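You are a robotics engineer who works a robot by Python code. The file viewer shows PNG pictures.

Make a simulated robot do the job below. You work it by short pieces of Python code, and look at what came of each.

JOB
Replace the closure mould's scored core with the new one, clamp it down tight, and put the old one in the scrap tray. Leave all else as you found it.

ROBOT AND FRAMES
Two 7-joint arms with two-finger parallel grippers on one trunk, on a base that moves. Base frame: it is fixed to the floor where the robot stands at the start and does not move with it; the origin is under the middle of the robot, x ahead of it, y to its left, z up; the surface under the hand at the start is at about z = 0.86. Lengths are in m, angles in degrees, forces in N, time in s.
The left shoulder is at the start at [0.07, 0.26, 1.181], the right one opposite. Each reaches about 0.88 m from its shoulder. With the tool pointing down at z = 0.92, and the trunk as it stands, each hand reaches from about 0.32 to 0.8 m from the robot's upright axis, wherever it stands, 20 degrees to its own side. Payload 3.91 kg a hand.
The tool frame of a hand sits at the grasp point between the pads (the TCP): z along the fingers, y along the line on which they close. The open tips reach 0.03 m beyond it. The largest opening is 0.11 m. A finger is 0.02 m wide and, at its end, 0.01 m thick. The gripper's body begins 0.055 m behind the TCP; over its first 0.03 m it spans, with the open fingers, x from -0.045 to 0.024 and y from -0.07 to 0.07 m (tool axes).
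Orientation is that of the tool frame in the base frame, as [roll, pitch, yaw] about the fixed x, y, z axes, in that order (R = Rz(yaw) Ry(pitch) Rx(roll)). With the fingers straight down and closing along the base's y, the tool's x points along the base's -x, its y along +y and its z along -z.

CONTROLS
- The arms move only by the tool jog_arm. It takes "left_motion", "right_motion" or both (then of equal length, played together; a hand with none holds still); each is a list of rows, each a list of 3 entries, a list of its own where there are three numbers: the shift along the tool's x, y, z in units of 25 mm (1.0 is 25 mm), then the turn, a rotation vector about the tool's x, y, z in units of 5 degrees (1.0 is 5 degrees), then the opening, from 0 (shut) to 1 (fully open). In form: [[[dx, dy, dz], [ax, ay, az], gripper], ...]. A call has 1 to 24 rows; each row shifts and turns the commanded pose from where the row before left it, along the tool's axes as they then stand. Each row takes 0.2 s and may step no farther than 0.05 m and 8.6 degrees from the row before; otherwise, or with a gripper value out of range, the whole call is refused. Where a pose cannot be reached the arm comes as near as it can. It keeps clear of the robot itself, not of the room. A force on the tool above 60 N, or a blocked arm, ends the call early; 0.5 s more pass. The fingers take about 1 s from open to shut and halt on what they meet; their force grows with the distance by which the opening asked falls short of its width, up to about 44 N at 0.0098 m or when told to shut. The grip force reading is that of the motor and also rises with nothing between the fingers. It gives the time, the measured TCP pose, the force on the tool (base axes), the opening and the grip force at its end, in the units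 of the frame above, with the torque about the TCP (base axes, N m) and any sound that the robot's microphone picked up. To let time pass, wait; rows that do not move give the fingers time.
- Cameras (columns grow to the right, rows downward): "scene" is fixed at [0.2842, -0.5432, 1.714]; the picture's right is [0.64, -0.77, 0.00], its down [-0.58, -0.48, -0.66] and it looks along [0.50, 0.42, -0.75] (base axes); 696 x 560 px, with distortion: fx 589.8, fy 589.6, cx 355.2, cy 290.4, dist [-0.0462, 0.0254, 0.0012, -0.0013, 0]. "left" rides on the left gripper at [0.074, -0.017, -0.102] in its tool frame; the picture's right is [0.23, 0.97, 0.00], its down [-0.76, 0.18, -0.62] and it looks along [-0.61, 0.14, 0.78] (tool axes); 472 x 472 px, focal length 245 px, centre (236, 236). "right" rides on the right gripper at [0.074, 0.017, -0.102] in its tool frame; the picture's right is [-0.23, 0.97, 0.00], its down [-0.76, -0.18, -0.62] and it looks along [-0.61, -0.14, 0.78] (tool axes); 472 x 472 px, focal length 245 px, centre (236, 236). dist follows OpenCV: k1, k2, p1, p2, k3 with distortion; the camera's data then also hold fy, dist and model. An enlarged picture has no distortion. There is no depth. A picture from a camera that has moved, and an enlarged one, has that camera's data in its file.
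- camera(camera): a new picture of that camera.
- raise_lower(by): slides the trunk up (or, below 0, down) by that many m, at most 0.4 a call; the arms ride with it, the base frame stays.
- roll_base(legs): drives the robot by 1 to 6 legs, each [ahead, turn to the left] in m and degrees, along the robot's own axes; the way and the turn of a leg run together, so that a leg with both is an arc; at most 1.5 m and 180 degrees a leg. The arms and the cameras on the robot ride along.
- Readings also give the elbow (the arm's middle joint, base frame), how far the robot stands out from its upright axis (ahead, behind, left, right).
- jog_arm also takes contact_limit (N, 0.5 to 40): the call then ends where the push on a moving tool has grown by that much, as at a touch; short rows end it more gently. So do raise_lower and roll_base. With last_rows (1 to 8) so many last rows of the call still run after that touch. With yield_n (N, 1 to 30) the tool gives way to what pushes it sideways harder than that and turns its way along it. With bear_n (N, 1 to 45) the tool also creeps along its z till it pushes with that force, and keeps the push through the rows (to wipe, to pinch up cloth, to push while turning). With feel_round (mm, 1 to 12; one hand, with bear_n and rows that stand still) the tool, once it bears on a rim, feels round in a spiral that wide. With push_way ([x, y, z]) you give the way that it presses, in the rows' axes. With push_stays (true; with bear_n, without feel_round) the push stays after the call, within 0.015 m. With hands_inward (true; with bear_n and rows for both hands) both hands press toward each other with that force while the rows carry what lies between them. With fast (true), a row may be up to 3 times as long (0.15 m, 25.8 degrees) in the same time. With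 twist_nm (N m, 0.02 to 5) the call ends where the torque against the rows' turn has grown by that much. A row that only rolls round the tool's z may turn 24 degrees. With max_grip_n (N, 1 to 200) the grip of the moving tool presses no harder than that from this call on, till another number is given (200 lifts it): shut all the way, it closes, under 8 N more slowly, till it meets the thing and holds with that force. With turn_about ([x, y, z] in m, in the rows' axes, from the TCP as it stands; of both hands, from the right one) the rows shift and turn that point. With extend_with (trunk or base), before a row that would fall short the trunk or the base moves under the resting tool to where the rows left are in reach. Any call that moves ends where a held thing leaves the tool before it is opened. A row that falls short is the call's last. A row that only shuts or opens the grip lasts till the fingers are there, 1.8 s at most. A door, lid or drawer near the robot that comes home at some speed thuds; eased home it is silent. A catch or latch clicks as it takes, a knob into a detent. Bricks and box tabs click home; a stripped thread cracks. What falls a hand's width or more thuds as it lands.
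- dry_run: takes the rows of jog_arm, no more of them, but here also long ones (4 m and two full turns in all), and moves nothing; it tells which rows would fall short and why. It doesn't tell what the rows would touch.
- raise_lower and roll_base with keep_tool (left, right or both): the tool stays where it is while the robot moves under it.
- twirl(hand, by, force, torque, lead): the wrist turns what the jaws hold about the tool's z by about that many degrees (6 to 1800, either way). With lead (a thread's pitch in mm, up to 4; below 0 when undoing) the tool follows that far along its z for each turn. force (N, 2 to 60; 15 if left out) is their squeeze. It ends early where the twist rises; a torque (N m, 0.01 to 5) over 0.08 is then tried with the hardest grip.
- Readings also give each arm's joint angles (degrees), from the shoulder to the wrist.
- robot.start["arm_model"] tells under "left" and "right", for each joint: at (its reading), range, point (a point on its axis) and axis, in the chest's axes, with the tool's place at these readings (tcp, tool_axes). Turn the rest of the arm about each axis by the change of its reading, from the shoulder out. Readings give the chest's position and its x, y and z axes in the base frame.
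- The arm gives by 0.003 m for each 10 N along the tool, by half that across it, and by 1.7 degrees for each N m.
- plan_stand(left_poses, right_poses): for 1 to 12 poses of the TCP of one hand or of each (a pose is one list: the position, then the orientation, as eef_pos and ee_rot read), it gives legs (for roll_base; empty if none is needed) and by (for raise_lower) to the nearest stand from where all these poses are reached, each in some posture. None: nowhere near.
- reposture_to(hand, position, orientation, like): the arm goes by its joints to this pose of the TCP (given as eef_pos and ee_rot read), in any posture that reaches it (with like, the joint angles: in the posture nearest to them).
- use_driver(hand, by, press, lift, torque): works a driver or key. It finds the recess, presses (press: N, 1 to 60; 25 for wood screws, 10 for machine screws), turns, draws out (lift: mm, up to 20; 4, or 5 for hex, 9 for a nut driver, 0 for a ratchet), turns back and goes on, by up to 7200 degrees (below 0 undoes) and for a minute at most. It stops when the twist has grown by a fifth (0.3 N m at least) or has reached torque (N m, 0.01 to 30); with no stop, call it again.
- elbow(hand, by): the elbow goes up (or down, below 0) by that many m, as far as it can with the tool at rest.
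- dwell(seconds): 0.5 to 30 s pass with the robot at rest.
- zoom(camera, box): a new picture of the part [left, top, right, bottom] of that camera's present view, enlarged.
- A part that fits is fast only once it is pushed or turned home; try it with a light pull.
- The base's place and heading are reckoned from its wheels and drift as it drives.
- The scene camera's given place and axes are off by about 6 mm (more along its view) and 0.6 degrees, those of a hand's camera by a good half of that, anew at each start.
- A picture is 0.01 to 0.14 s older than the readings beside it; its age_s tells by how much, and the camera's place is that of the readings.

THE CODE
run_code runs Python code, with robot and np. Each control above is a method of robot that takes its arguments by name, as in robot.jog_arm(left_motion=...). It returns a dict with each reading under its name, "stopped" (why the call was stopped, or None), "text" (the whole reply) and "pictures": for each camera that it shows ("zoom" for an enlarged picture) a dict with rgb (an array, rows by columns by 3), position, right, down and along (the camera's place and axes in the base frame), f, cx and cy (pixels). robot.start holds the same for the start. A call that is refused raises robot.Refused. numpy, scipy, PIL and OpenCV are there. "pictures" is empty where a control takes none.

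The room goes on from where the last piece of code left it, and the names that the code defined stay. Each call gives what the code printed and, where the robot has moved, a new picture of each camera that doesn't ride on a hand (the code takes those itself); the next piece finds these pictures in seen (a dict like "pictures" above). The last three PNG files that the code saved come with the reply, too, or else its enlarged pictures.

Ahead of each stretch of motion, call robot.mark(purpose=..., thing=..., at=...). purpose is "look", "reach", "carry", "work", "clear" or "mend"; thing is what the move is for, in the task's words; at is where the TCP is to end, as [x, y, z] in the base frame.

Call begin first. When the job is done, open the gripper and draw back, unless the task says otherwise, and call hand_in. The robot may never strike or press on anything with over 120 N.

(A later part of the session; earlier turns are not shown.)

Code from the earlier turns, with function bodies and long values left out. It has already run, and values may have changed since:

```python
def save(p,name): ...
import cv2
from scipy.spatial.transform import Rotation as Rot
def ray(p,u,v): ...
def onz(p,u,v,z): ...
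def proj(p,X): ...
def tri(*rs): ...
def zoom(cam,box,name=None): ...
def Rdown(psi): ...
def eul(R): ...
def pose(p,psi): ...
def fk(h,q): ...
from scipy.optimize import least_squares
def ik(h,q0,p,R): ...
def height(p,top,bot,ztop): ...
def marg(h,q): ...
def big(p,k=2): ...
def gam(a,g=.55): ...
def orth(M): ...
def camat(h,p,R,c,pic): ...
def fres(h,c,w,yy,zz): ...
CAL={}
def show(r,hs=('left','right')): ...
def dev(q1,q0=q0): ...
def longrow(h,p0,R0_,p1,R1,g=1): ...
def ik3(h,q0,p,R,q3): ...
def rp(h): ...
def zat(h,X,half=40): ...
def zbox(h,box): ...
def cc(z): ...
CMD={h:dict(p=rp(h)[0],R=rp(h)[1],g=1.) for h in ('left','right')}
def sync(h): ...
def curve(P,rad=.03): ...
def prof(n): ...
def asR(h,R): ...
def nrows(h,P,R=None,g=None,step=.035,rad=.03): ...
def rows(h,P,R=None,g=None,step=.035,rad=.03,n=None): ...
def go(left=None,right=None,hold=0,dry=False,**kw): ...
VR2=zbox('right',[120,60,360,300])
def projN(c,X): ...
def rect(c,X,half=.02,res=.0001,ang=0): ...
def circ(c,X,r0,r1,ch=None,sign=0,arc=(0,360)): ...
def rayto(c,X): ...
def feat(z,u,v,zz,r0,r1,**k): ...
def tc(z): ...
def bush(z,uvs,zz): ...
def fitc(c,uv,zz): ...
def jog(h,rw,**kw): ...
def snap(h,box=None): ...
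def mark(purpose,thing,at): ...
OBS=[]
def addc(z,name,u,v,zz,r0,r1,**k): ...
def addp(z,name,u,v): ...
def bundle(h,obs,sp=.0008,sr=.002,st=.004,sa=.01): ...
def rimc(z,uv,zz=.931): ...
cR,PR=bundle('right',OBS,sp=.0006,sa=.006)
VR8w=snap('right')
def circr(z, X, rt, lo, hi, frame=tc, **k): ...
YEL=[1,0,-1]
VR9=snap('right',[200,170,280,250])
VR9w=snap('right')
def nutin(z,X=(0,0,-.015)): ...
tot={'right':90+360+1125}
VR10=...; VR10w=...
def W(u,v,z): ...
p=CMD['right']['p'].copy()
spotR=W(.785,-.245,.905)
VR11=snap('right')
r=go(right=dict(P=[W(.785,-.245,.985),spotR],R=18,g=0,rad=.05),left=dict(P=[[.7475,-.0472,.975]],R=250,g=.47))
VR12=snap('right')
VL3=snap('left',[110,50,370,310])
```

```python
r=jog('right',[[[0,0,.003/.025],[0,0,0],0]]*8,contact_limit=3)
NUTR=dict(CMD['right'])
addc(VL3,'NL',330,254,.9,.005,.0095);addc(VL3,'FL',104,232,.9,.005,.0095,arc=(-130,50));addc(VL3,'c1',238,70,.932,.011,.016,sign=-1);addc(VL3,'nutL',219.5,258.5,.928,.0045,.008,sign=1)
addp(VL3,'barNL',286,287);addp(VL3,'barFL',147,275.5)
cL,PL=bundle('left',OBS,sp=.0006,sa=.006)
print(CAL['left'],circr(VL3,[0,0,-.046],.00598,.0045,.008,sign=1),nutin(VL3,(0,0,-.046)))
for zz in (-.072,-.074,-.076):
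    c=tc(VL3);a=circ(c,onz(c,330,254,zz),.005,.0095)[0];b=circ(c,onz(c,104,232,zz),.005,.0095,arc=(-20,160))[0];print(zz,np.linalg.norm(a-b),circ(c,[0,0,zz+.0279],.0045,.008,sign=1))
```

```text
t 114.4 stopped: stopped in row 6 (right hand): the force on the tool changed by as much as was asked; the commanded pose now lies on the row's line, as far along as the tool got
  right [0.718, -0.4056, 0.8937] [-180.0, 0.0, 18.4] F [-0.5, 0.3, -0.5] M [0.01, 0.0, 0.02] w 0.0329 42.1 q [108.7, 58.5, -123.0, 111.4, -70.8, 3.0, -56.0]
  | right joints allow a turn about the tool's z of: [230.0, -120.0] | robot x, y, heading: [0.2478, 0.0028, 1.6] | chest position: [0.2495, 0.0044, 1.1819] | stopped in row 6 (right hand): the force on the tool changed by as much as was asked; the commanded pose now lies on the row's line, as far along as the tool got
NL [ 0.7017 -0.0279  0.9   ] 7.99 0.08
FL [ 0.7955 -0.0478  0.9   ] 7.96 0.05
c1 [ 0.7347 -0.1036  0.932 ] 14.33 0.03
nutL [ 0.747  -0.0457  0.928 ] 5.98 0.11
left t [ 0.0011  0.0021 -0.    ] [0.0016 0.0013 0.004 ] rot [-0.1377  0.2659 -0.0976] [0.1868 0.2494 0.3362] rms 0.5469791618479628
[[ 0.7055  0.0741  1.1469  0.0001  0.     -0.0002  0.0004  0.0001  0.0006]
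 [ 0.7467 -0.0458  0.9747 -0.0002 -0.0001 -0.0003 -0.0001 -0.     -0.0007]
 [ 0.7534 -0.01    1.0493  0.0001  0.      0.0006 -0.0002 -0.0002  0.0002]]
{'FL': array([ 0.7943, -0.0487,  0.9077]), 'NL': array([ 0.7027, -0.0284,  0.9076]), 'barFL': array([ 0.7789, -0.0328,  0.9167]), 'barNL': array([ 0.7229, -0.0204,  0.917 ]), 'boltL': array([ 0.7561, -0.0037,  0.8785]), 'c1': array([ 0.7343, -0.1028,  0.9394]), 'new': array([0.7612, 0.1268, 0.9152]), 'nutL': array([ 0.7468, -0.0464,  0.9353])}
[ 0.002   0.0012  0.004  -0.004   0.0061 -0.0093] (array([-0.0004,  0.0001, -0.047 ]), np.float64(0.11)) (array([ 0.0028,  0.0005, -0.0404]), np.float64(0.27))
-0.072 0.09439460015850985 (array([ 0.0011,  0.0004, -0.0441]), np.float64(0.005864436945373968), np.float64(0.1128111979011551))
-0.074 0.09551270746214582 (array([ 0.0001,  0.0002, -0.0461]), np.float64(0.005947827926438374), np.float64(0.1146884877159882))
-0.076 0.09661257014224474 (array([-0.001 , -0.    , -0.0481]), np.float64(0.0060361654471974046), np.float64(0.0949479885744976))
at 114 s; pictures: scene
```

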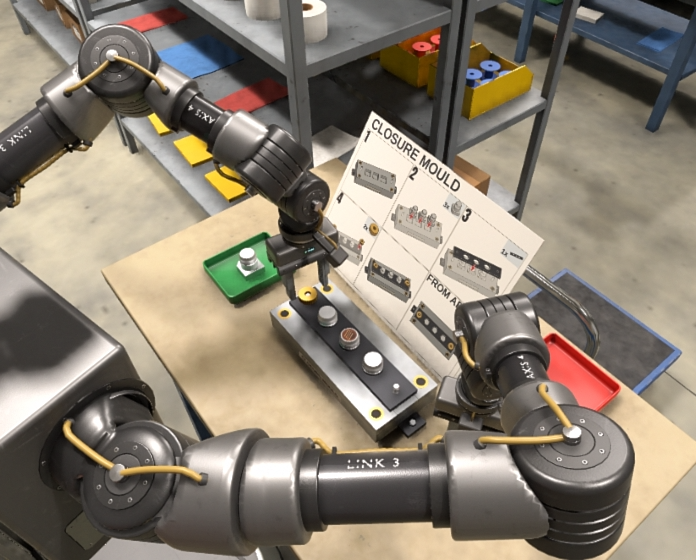

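```python
CAL['left'][0]=.0012;CAL['left'][3:5]=cL[3:5]
mark('clear','right clamp nut',W(.77,-.21,1.0))
r=jog('right',[[[0,0,0],[0,0,0],.5]])
VR13=snap('right');print(nutin(VR13))
p=CMD['right']['p']
tl=CMD['left']['p']+[.0001,-.0006,-.028]
mark('reach','left clamp nut',tl)
r=go(right=dict(P=[p+[0,0,.07],W(.77,-.21,1.0)],R=257.9,g=.72),left=dict(P=[tl]))
VL4=snap('left');VR14=snap('right',[100,40,380,320])
mark('work','left clamp nut',tl)
r=jog('left',[[[0,0,0],[0,0,0],0]])
VL5=snap('left');print(nutin(VL4),nutin(VL5))
save(np.hstack([VL4['rgb'],VL5['rgb']]),'a.png');save(np.hstack([VR13['rgb'],VR14['rgb']]),'b.png')
```

```text
t 114.9 stopped: None
  right [0.7179, -0.4054, 0.8935] [-179.9, 0.0, 18.4] F [-0.1, -0.7, 0.9] M [-0.02, -0.02, -0.02] w 0.0548 0.1 q [108.7, 58.5, -123.0, 111.4, -70.7, 2.9, -56.0]
  | right joints allow a turn about the tool's z of: [230.0, -120.0] | robot x, y, heading: [0.2478, 0.0028, 1.6] | chest position: [0.2493, 0.0045, 1.1819]
(array([ 0.0041, -0.0002, -0.0139]), np.float64(0.49))
t 118.7 stopped: None
  left [0.745, -0.0473, 0.9464] [-179.8, 0.0, -110.0] F [-0.5, 0.0, 0.8] M [-0.01, 0.03, -0.01] w 0.0522 0.0 q [111.9, -13.5, -118.3, 83.2, -58.7, 24.7, -103.6]
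  right [0.7078, -0.3663, 0.9991] [-179.9, 0.2, -102.2] F [0.1, 0.9, 0.1] M [0.0, -0.04, 0.0] w 0.0791 0.1 q [125.4, 54.0, -123.9, 119.2, -76.5, 15.3, 75.0]
  | left joints allow a turn about the tool's z of: [80.0, -280.0] | right joints allow a turn about the tool's z of: [90.0, -250.0] | robot x, y, heading: [0.2478, 0.0028, 1.6] | chest position: [0.2494, 0.0044, 1.182]
  err mm [-2.6  0.5 -0.6]
  err mm [-1.0732  0.4408 -0.9   ]
t 119.7 stopped: None
  left [0.7449, -0.0473, 0.946] [-179.9, 0.0, -110.0] F [0.6, -1.1, -0.2] M [0.0, 0.02, -0.02] w 0.0328 44.2 q [111.8, -13.5, -118.3, 83.2, -58.7, 24.7, -103.6]
  | left joints allow a turn about the tool's z of: [80.0, -280.0] | robot x, y, heading: [0.2478, 0.0028, 1.6] | chest position: [0.2495, 0.0043, 1.182]
(array([ 0.0003,  0.0003, -0.0156]), np.float64(0.24)) (array([-0.0006,  0.0002, -0.016 ]), np.float64(0.27))
at 120 s; pictures: scene, a.png, b.png
```

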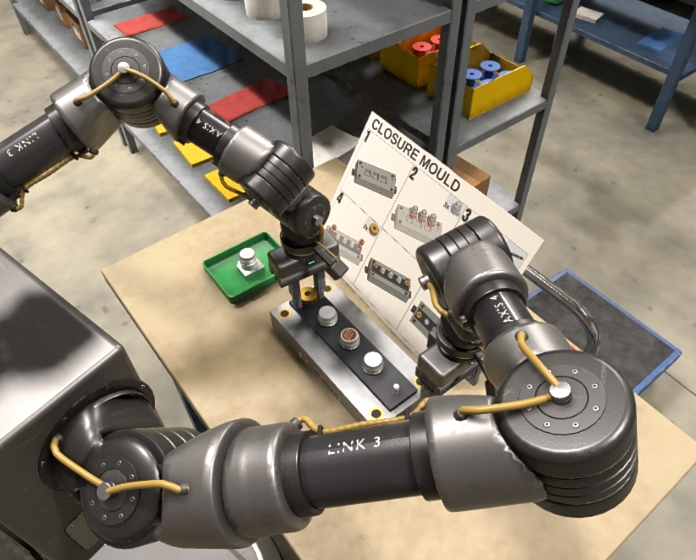

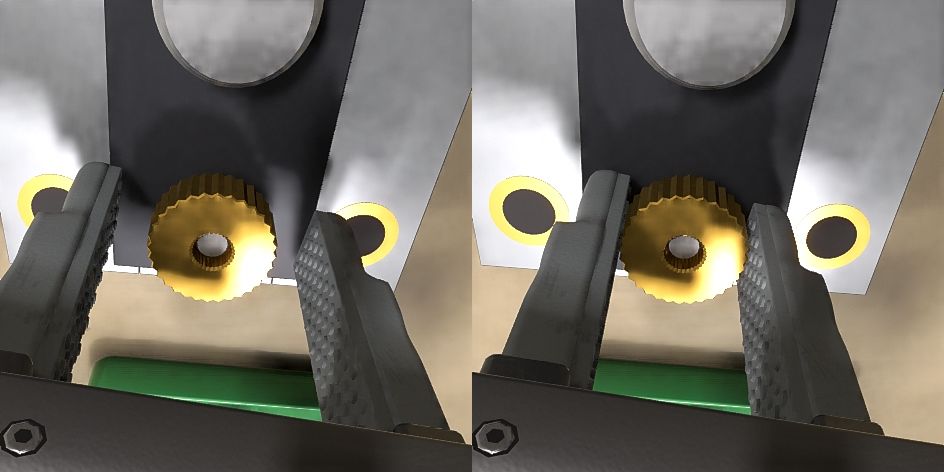

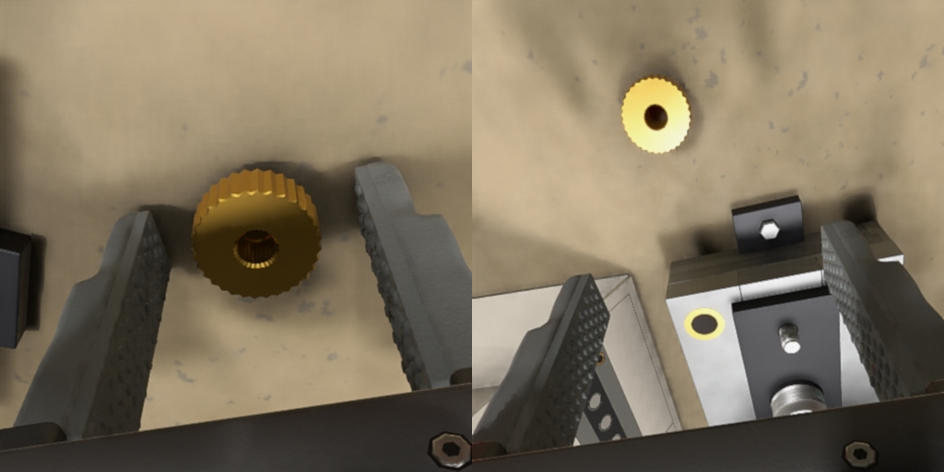

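```python
for a in (1.,1.5):
    r=jog('left',[[[0,0,0],[0,0,-a/5],0]])
r=jog('left',[[[0,0,-a/360*.05],[0,0,-a/5],0] for a in (3.5,8,14,18,18,16,10)],twist_nm=2.5)
VL6=snap('left');print(nutin(VL6));save(VL6,'a.png')
```

```text
t 120.2 stopped: None
  left [0.7449, -0.0473, 0.9461] [-179.8, 0.0, -109.3] F [-0.4, 0.2, 0.3] M [-0.04, -0.06, -0.05] w 0.0328 43.9 q [111.7, -13.6, -118.2, 83.0, -58.9, 24.7, -102.9]
  | left joints allow a turn about the tool's z of: [80.0, -280.0] | robot x, y, heading: [0.2478, 0.0028, 1.6] | chest position: [0.2492, 0.0046, 1.182]
t 120.6 stopped: None
  left [0.7449, -0.0473, 0.9461] [-179.8, 0.0, -107.8] F [1.2, -1.6, 1.4] M [0.02, 0.02, -0.05] w 0.0328 44.0 q [111.6, -13.5, -117.9, 83.1, -59.3, 24.5, -101.5]
  | left joints allow a turn about the tool's z of: [80.0, -280.0] | robot x, y, heading: [0.2478, 0.0028, 1.6] | chest position: [0.2496, 0.0043, 1.182]
t 122.4 stopped: None
  left [0.7467, -0.0463, 0.9459] [-179.8, -0.4, -19.8] F [4.0, 0.5, -0.1] M [0.26, -0.19, 0.0] w 0.0328 43.8 q [105.7, -11.5, -108.4, 80.5, -71.1, 18.2, -19.1]
  | left joints allow a turn about the tool's z of: [170.0, -190.0] | robot x, y, heading: [0.2478, 0.0028, 1.6] | chest position: [0.2499, 0.0044, 1.1822]
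(array([-0.0002,  0.0003, -0.0156]), np.float64(0.26))
at 122 s; pictures: scene, a.png
```

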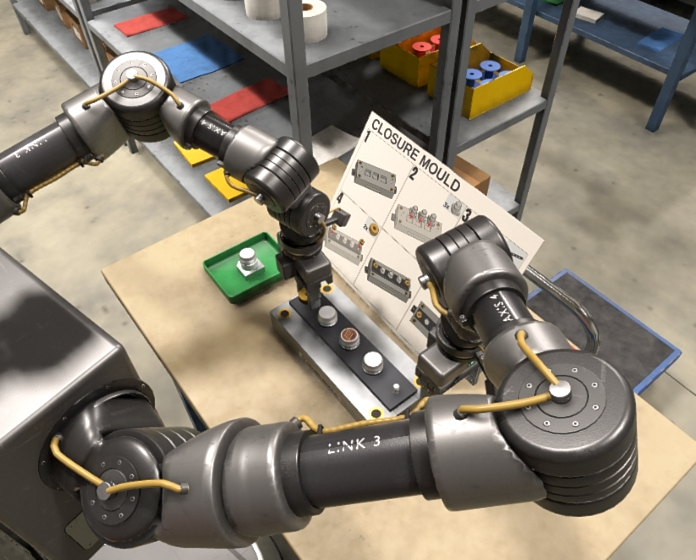

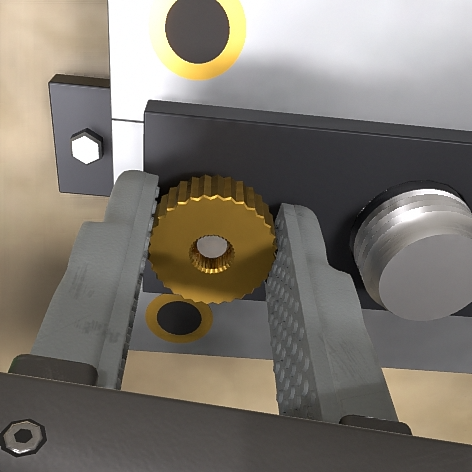

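```python
tot['left']=90
mark('work','left clamp nut',[.7465,-.0465,.957])
for i in range(3):
    r=robot.twirl(hand='left',by=-1800,force=20,lead=-1.25);show(r,('left',));sync('left');tot['left']-=r['fingers rolled']
    VL7=snap('left',[192,170,272,250]);VL7w=snap('left');n_=nutin(VL7w);print(n_,tot)
    if r['stopped'] or r['left_grip_width']<.038 or np.linalg.norm(n_[0][:2])>.005: break
save(np.hstack([VL7['rgb'],VL7w['rgb']]),'a.png')
```

```text
t 176.4 stopped: it has come off its thread and is still held
  left [0.7451, -0.0466, 0.9547] [179.1, -0.1, 150.5] F [-0.7, 0.2, -1.1] M [0.02, 0.01, 0.01] w 0.0328 17.6 q [102.7, -11.3, -101.6, 77.8, -79.7, 14.6, 147.8]
  | robot x, y, heading: [0.2478, 0.0028, 1.6] | chest position: [0.2496, 0.0045, 1.1826] | fingers rolled: -1430.0 | strokes: 9 | stopped: it has come off its thread and is still held
(array([-0.0009, -0.0001, -0.0161]), np.float64(0.22)) {'right': 1685.0, 'left': 1520.0}
at 176 s; pictures: scene, a.png
```

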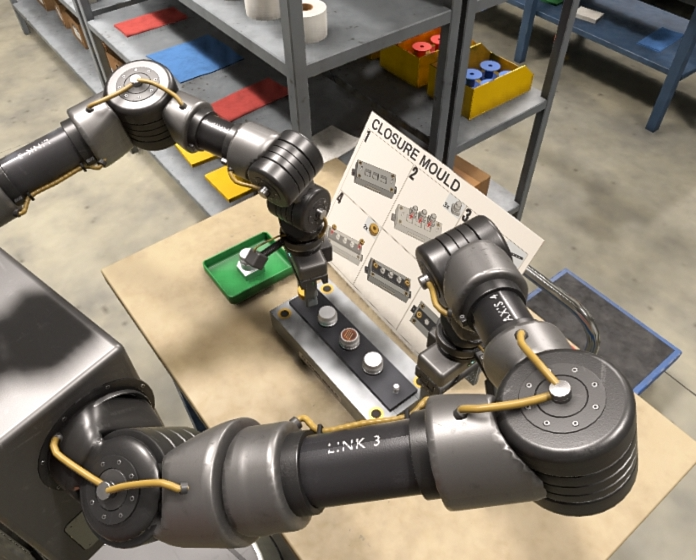

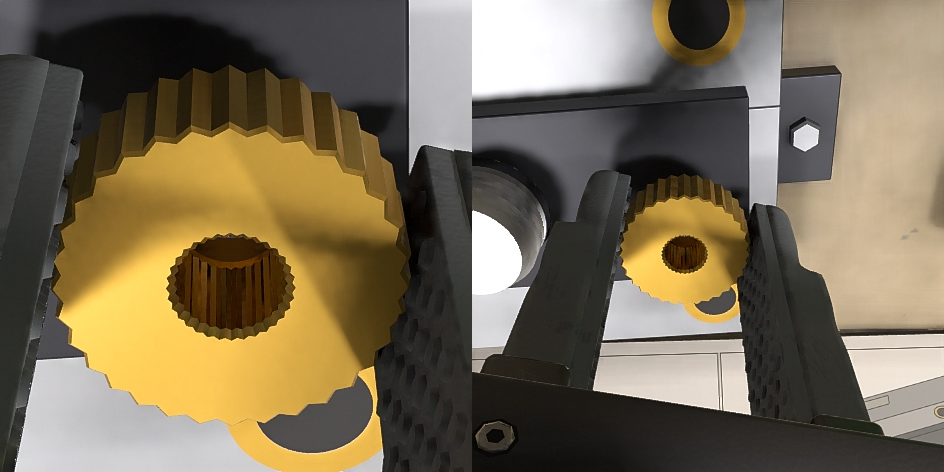

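```python
p=CMD['left']['p'].copy();OFF_L=dict(CMD['left'])
mark('carry','left clamp nut',W(.58,.44,1.0))
r=go(left=dict(P=[p+[0,0,.022]],g=0,step=.012))
VL8=snap('left',[110,50,370,310])
mark('reach','clamp bar',[.7213,-.164,.934])
r=go(left=dict(P=[p+[-.01,.02,.05],W(.58,.44,1.0)],R=150.5,g=0,step=.04),right=dict(P=[[.7218,-.1642,.975]]))
VR15=snap('right',[100,10,400,310]);VR15b=snap('right',[170,130,310,270])
save(big(VR15),'a.png');save(np.hstack([VL8['rgb'],VR15b['rgb']]),'b.png')
```

```text
t 177.3 stopped: None
  left [0.7462, -0.0458, 0.9782] [179.1, -0.1, 150.5] F [0.2, 0.1, -2.0] M [-0.01, 0.02, 0.01] w 0.0323 42.8 q [107.2, -11.5, -103.9, 79.0, -77.0, 19.4, 149.1]
  | left joints allow a turn about the tool's z of: [200.0, -20.0] | robot x, y, heading: [0.2478, 0.0028, 1.6] | chest position: [0.2512, 0.0041, 1.1822]
  err mm [1.1 0.8 1.5]
t 180.2 stopped: None
  left [0.6603, 0.3091, 1.002] [179.9, 0.0, 150.4] F [-0.8, -0.2, -1.1] M [0.0, 0.01, -0.02] w 0.0323 42.6 q [122.6, 43.7, -117.7, 130.1, -72.1, 14.8, 141.6]
  right [0.7215, -0.1632, 0.9749] [-179.9, 0.0, -102.1] F [0.8, 1.1, -0.4] M [0.01, 0.01, -0.01] w 0.0791 0.0 q [114.4, 25.7, -114.1, 117.9, -68.4, 13.2, 104.1]
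  | left joints allow a turn about the tool's z of: [310.0, -30.0] | right joints allow a turn about the tool's z of: [70.0, -280.0] | robot x, y, heading: [0.2478, 0.0028, 1.6] | chest position: [0.251, 0.0044, 1.1817]
  err mm [0.9536 0.4541 2.    ]
  err mm [-0.3  1.  -0.1]
at 180 s; pictures: scene, a.png, b.png
```

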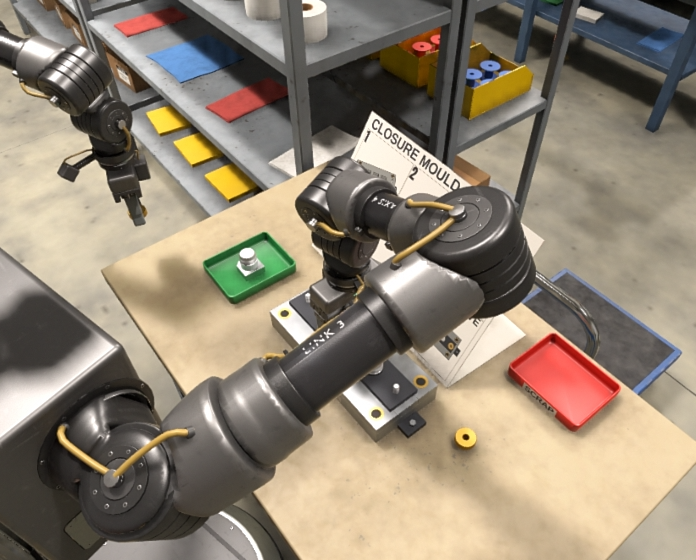

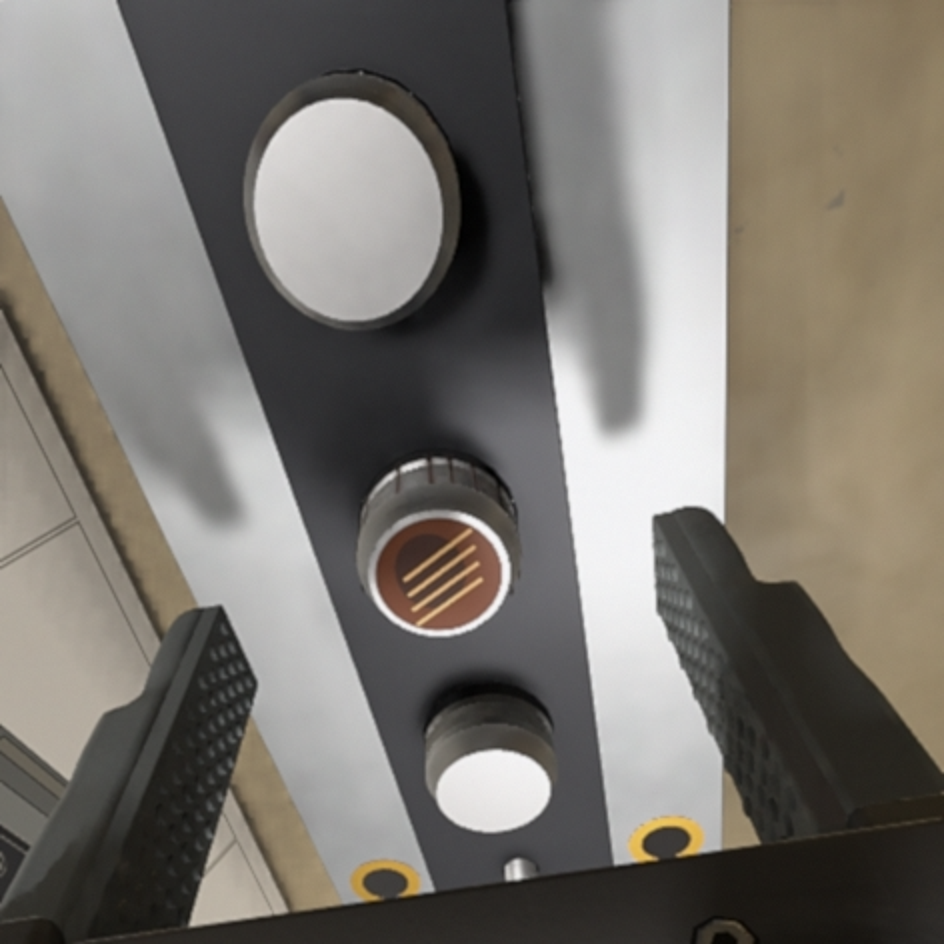

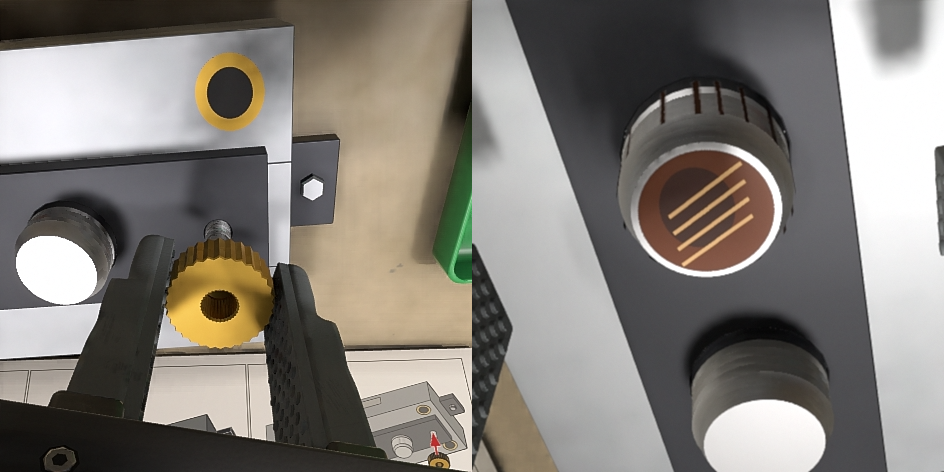

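```python
def line(c,A,B,w=.002,ch=None,sign=0):
    A,B=np.array(A,float),np.array(B,float); im=c['rgb'].astype(np.float32)
    if ch is not None: im=(im@np.array(ch,np.float32))[...,None]
    d=(B-A)/np.linalg.norm(B-A); nn=np.array([-d[1],d[0],0]); t=np.linspace(0,1,80); rr=np.linspace(-w,w,81)
    Wd=A+t[:,None,None]*(B-A)+rr[None,:,None]*nn; u,v=projN(c,Wd)
    I=cv2.remap(im,u.astype(np.float32),v.astype(np.float32),cv2.INTER_LINEAR); I=cv2.GaussianBlur(I,(13,3),2.5).reshape(80,81,-1)
    G=np.gradient(I,axis=1); G=np.linalg.norm(G,axis=2) if sign==0 else sign*G.sum(2); e=rr[G[:,2:-2].argmax(1)+2]
    s=least_squares(lambda x:(x[0]+(x[1]-x[0])*t-e)*1000,[np.median(e)]*2,loss='cauchy',f_scale=.1,x_scale=.001)
    A2,B2=A+nn*s.x[0],B+nn*s.x[1]
    return A2,B2,round(float(np.degrees(np.arctan2(*(B2-A2)[1::-1]))),2),round(float(np.median(abs(s.fun))),3)
def lpx(c,a,b,zz,**k): return line(c,onz(c,*a,zz),onz(c,*b,zz),**k)
c=tc(VR15)
for zz in (-.062,-.064):
    print(zz,line(c,[-.06,.0287,zz],[.08,.0287,zz],.003),line(c,[-.06,-.0287,zz],[.08,-.0287,zz],.003))
for zz in (-.039,-.041,-.043):
    print(zz,[circ(c,onz(c,u/2,v/2,zz),.0125,.0155,sign=-1)[:2] for u,v in ((348,208),(440,573),(493,790))])
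print('ref core top r',circ(cc(VR2),[.7083,-.2243,.934],.012,.016,sign=-1))
for zz in (-.072,-.074): print([circ(c,onz(c,u/2,v/2,zz),.005,.0095)[0] for u,v in ((384,882),(665,842))])
```

```text
-0.062 (array([-0.06  ,  0.0283, -0.062 ]), array([ 0.08 ,  0.029, -0.062]), 0.27, 0.034) (array([-0.06  , -0.0291, -0.062 ]), array([ 0.08  , -0.0286, -0.062 ]), 0.21, 0.034)
-0.064 (array([-0.06  ,  0.0288, -0.064 ]), array([ 0.08  ,  0.0295, -0.064 ]), 0.29, 0.03) (array([-0.06  , -0.0293, -0.064 ]), array([ 0.08  , -0.0288, -0.064 ]), 0.21, 0.038)
-0.039 [(array([ 0.0643,  0.0003, -0.039 ]), np.float64(0.013939872391078696)), (array([ 0.0029, -0.0001, -0.039 ]), np.float64(0.013997844931096107)), (array([-0.0584, -0.0003, -0.039 ]), np.float64(0.014087804019942498))]
-0.041 [(array([ 0.0642,  0.0005, -0.041 ]), np.float64(0.014144828668490594)), (array([ 0.0018,  0.0001, -0.041 ]), np.float64(0.014210340835293066)), (array([-0.0605, -0.0001, -0.041 ]), np.float64(0.014301167982423459))]
-0.043 [(array([ 0.064 ,  0.0007, -0.043 ]), np.float64(0.014349412884841584)), (array([ 0.0007,  0.0003, -0.043 ]), np.float64(0.014418717908008178)), (array([-0.0624,  0.0001, -0.043 ]), np.float64(0.01449120617468047))]
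ref core top r (array([ 0.7087, -0.2245,  0.934 ]), np.float64(0.014257869308562664), np.float64(0.06453628429947157))
[array([-0.1255,  0.0463, -0.072 ]), array([-0.1259, -0.0477, -0.072 ])]
[array([-0.1279,  0.047 , -0.074 ]), array([-0.1283, -0.0481, -0.074 ])]
at 180 s; pictures: none, as the robot has not moved
```

```python
def rel(h,d):  # d in the level frame at the TCP
    return CMD[h]['p']+CMD[h]['R']@(np.array(d)*[1,-1,-1])
t=rel('right',[.0018,0,-.041]);mark('reach','clamp bar',t)
r=go(right=dict(P=[t],R=258.1,g=.62,step=.012))
VR16=snap('right',[100,10,400,310])
r=jog('right',[[[0,0,0],[0,0,0],0]])
VR17=snap('right',[100,10,400,310]);BAR=dict(CMD['right']);BARread=rp('right')
save(np.hstack([VR16['rgb'],VR17['rgb']]),'a.png')
def coretop(z,X,r=.0142): return circr(z,X,r,.0122,.016,sign=-1)
for z in (VR16,VR17): print(coretop(z,[0,0,0]),coretop(z,[.0624,0,0]))
```

```text
t 181.7 stopped: None
  right [0.7207, -0.1641, 0.9336] [-179.9, 0.0, -102.1] F [0.7, 0.2, 0.4] M [0.01, 0.03, -0.02] w 0.068 0.1 q [109.3, 25.5, -115.7, 117.4, -67.0, 7.7, 103.6]
  | right joints allow a turn about the tool's z of: [70.0, -280.0] | robot x, y, heading: [0.2478, 0.0028, 1.6] | chest position: [0.2511, 0.0045, 1.1817]
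  err mm [-0.7227  1.86   -0.4   ]
t 182.8 stopped: None
  right [0.7211, -0.1641, 0.9336] [-179.9, 0.0, -102.3] F [-2.4, 0.3, 0.5] M [-0.26, -0.13, 0.08] w 0.0578 44.1 q [109.3, 25.5, -115.7, 117.3, -67.0, 7.9, 103.5]
  | right joints allow a turn about the tool's z of: [70.0, -280.0] | robot x, y, heading: [0.2478, 0.0028, 1.6] | chest position: [0.251, 0.0044, 1.1817]
(array([-0.0002,  0.001 , -0.0011]), np.float64(0.17)) (array([ 0.0627,  0.0013, -0.0007]), np.float64(0.03))
(array([-0.0008,  0.0008, -0.0008]), np.float64(0.24)) (array([ 0.0625,  0.0012, -0.0002]), np.float64(0.03))
at 183 s; pictures: scene, a.png
```

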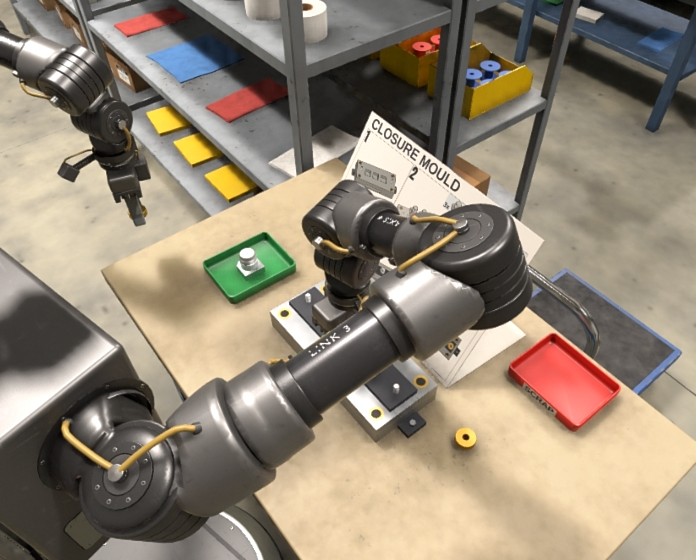

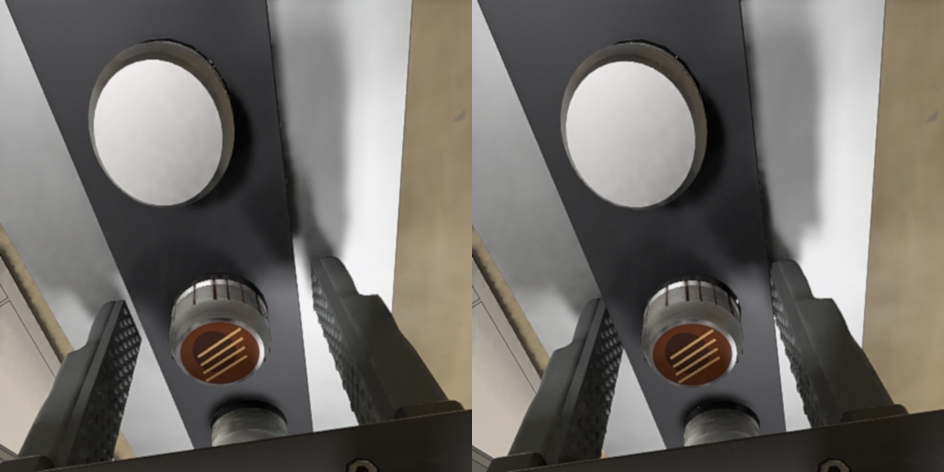

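```python
spotB=W(.68,-.345,.89)
mark('carry','clamp bar',spotB)
r=go(right=dict(P=[rel('right',[0,.0005,.048])],R=257.9,step=.005),contact_limit=22)
VR18=snap('right',[100,10,400,310]);save(big(VR18),'a.png')
z=zoom('scene',[250,260,470,460],'b.png')
```

```text
t 186.4 stopped: None
  right [0.7218, -0.1651, 0.982] [-179.9, 0.0, -102.3] F [-0.2, 0.4, -9.8] M [0.0, -0.01, 0.0] w 0.0578 43.7 q [115.4, 26.0, -113.7, 118.1, -68.8, 14.4, 104.1]
  | right joints allow a turn about the tool's z of: [70.0, -280.0] | robot x, y, heading: [0.2478, 0.0028, 1.6] | chest position: [0.2518, 0.0053, 1.181]
  err mm [-0.1119  0.9631  0.    ]
at 186 s; pictures: scene, a.png, b.png
```

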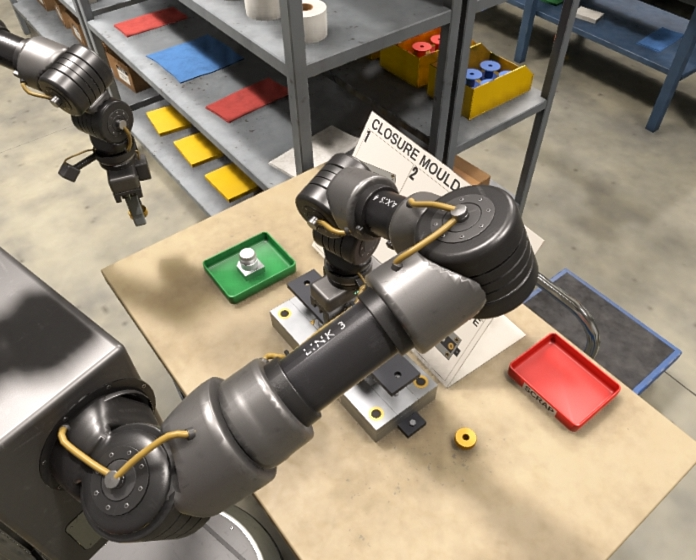

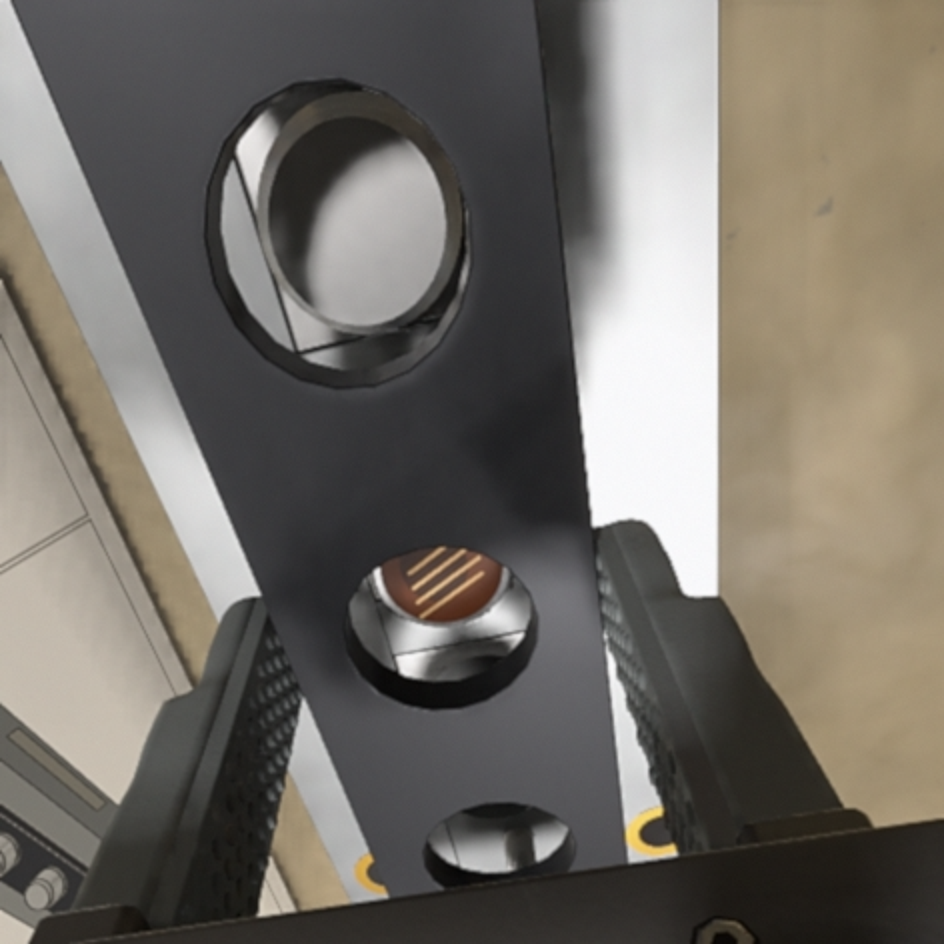

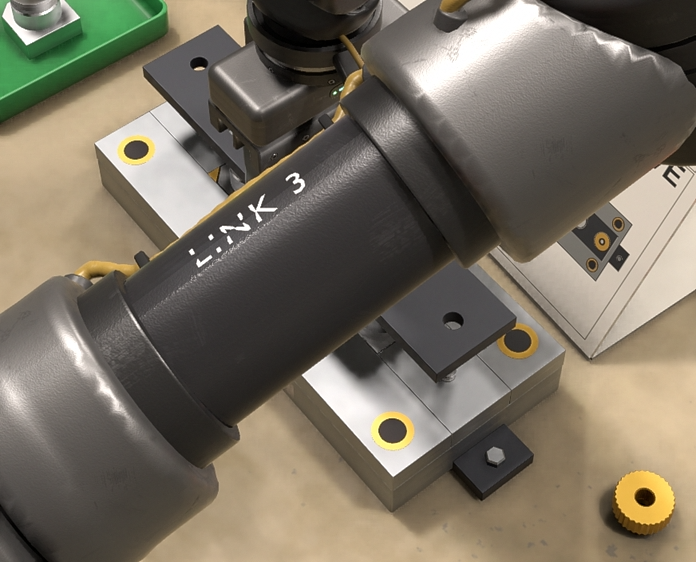

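```python
BARUP=dict(CMD['right'])
mark('carry','clamp bar',W(.68,-.335,.891))
r=go(right=dict(P=[W(.68,-.335,.99),W(.68,-.335,.903)],step=.028,rad=.025))
r=jog('right',[[[0,0,.003/.025],[0,0,0],0]]*7,contact_limit=8)
VR19=snap('right',[100,10,400,310]);save(VR19,'a.png')
```

```text
DRY 17 right hand would fall short: row 13 (row 13: joint 3, 5 at its end (1 is at the shoulder); short by 0.007 m and 0.0 degrees; another posture of the arm reaches the last pose; with extend_with the robot looks for a place from which the rows are in reach)
Traceback (most recent call last):
  File "code43", line 4, in <module>
    r=go(right=dict(P=[W(.68,-.335,.99),W(.68,-.335,.903)],step=.028,rad=.025))
  File "code22", line 37, in go
    raise RuntimeError(d)
RuntimeError: right hand would fall short: row 13 (row 13: joint 3, 5 at its end (1 is at the shoulder); short by 0.007 m and 0.0 degrees; another posture of the arm reaches the last pose; with extend_with the robot looks for a place from which the rows are in reach)
at 186 s; pictures: scene
```

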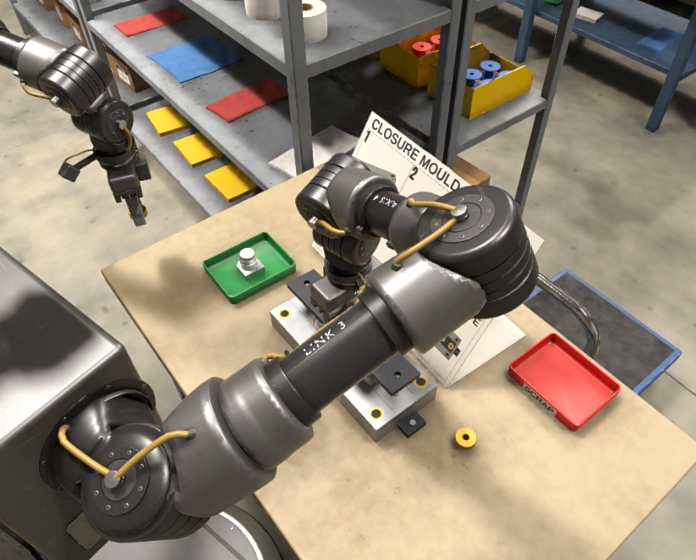

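```python
def toW(p):
    a=np.radians(12.1);return np.array([p[0]*np.cos(a)-p[1]*np.sin(a),p[0]*np.sin(a)+p[1]*np.cos(a),p[2]])
print({k:toW(v) for k,v in PR.items()},toW(CMD['right']['p']))
mark('carry','clamp bar',W(.688,-.335,.891))
r=go(right=dict(P=[W(.688,-.2,.984),W(.688,-.335,.952),W(.688,-.335,.903)],step=.028,rad=.025))
r=jog('right',[[[0,0,.003/.025],[0,0,0],0]]*7,contact_limit=8)
VR19=snap('right',[100,10,400,310]);save(VR19,'a.png')
```

```text
{'FR': array([ 0.7865, -0.1373,  0.908 ]), 'NR': array([ 0.6923, -0.1373,  0.9082]), 'barFR': array([ 0.7679, -0.1492,  0.9179]), 'barNR': array([ 0.7106, -0.149 ,  0.9181]), 'boltR': array([ 0.7393, -0.1737,  0.8788]), 'c3': array([ 0.7396, -0.0709,  0.9398]), 'nutR': array([ 0.7395, -0.1294,  0.9359])} [ 0.7407 -0.011   0.982 ]
t 190.8 stopped: None
  right [0.6016, -0.4702, 0.9041] [-179.9, 0.1, -102.3] F [0.5, 0.3, -10.1] M [-0.03, -0.02, 0.0] w 0.0578 44.3 q [126.4, 79.6, -135.3, 128.0, -78.8, -0.9, 59.9]
  | right joints allow a turn about the tool's z of: [110.0, -230.0] | robot x, y, heading: [0.2478, 0.0028, 1.6] | chest position: [0.2511, 0.005, 1.1813]
  err mm [-0.8926  1.575   1.1   ]
t 192.7 stopped: stopped in row 7 (right hand): the force on the tool changed by as much as was asked; the commanded pose now lies on the row's line, as far along as the tool got
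  right [0.6028, -0.4706, 0.8895] [-179.8, 0.1, -102.3] F [0.5, -0.3, -10.3] M [0.02, -0.01, 0.01] w 0.0578 43.7 q [121.2, 79.9, -132.4, 127.1, -77.5, -2.8, 59.0]
  | right joints allow a turn about the tool's z of: [110.0, -230.0] | robot x, y, heading: [0.2478, 0.0028, 1.6] | chest position: [0.2509, 0.0047, 1.181] | stopped in row 7 (right hand): the force on the tool changed by as much as was asked; the commanded pose now lies on the row's line, as far along as the tool got
at 193 s; pictures: scene, a.png
```

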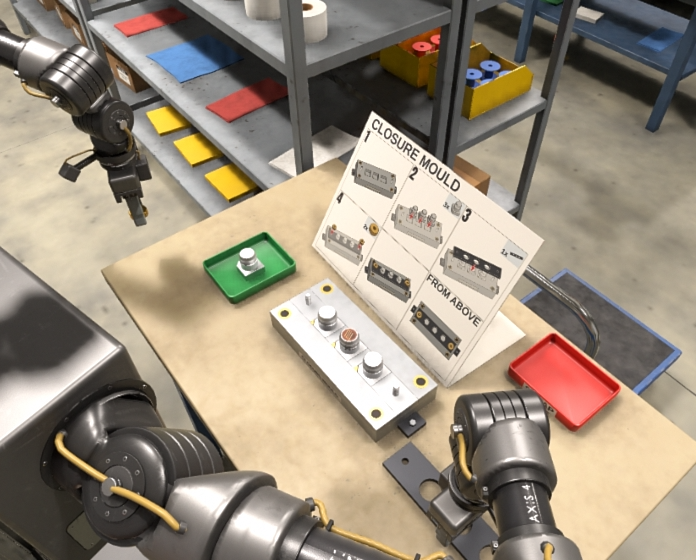

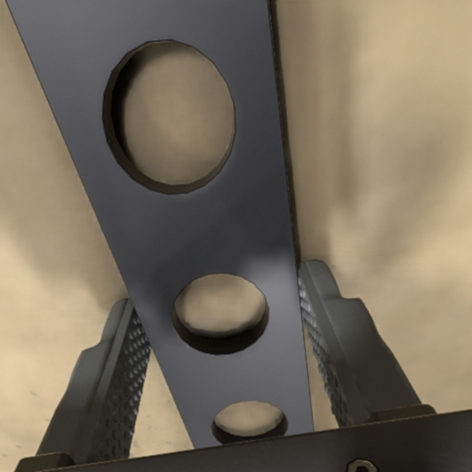

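```python
mark('clear','clamp bar',CMD['right']['p']+[0,0,.05])
r=jog('right',[[[0,0,.0007/.025],[0,0,0],0],[[0,0,0],[0,0,0],.68]])
BARDOWN=dict(CMD['right']);BARDOWNread=rp('right')
VR20=snap('right',[100,10,400,310])
Zm=zoom('scene',[290,285,410,400],'b.png');save(VR20,'a.png')
```

```text
t 194.0 stopped: None
  right [0.6021, -0.4683, 0.8905] [-179.9, 0.1, -102.3] F [1.0, 1.2, 3.3] M [0.03, 0.09, -0.05] w 0.0746 0.1 q [120.8, 79.8, -132.3, 127.0, -77.3, -2.9, 58.9]
  | right joints allow a turn about the tool's z of: [110.0, -230.0] | robot x, y, heading: [0.2478, 0.0028, 1.6] | chest position: [0.2497, 0.0054, 1.1817]
at 194 s; pictures: scene, b.png, a.png
```

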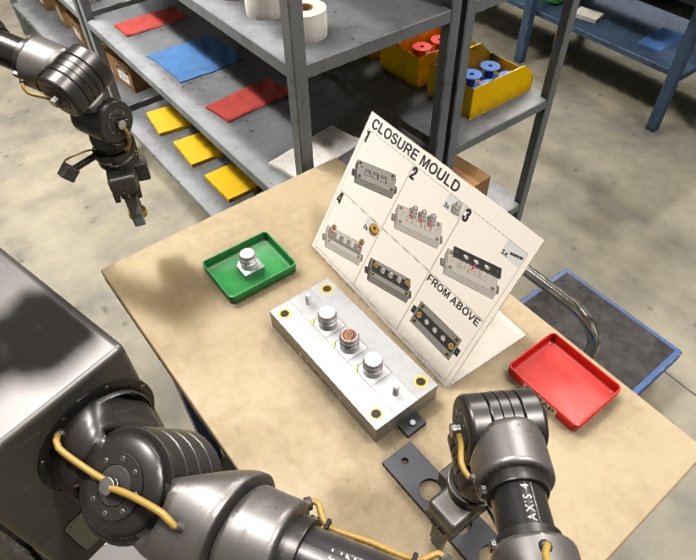

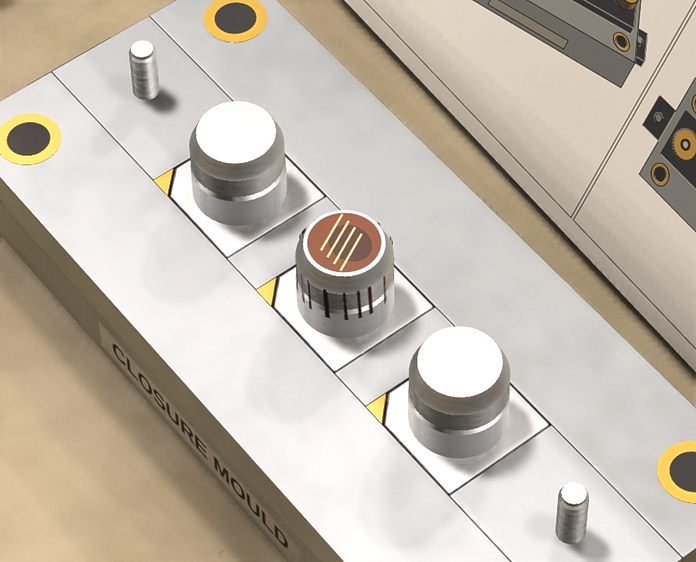

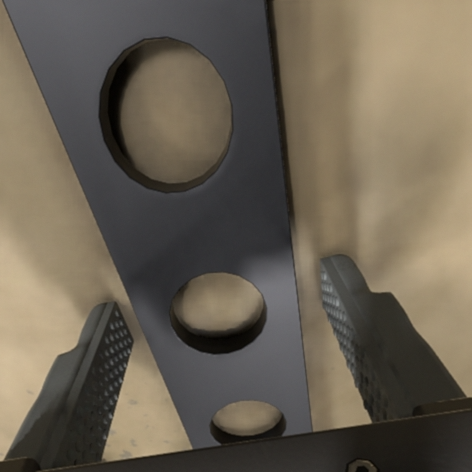

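```python
ctr=BARUP['p'].copy()
mark('reach','scored core',[ctr[0],ctr[1],.938])
r=go(right=dict(P=[CMD['right']['p']+[0,0,.06],W(.71,-.2,.985),[ctr[0],ctr[1],.977]],R=CMD['right']['R']@Rot.from_euler('z',-.2,degrees=True).as_matrix(),g=.68,step=.04,rad=.03))
VR21=snap('right',[100,10,400,310]);VR21b=snap('right',[190,125,290,225])
save(big(VR21),'a.png');save(big(VR21b),'b.png')
print(coretop(VR21,[0,0,-.043]),coretop(VR21,[.0624,0,-.043]),coretop(VR21,[-.0624,0,-.043]))
```

```text
t 196.9 stopped: None
  right [0.7211, -0.1659, 0.977] [-179.9, 0.0, -102.3] F [-0.5, 0.6, 1.0] M [-0.02, 0.01, -0.01] w 0.0746 0.0 q [116.5, 25.4, -117.3, 118.2, -65.4, 14.0, 104.2]
  | right joints allow a turn about the tool's z of: [70.0, -280.0] | robot x, y, heading: [0.2478, 0.0028, 1.6] | chest position: [0.2496, 0.0054, 1.1819]
  err mm [-0.8119  0.1631  0.    ]
(array([-0.0016, -0.0001, -0.042 ]), np.float64(0.08)) (array([ 0.0608,  0.0003, -0.0424]), np.float64(0.03)) (array([-0.0637, -0.0004, -0.0416]), np.float64(0.11))
at 197 s; pictures: scene, a.png, b.png
```

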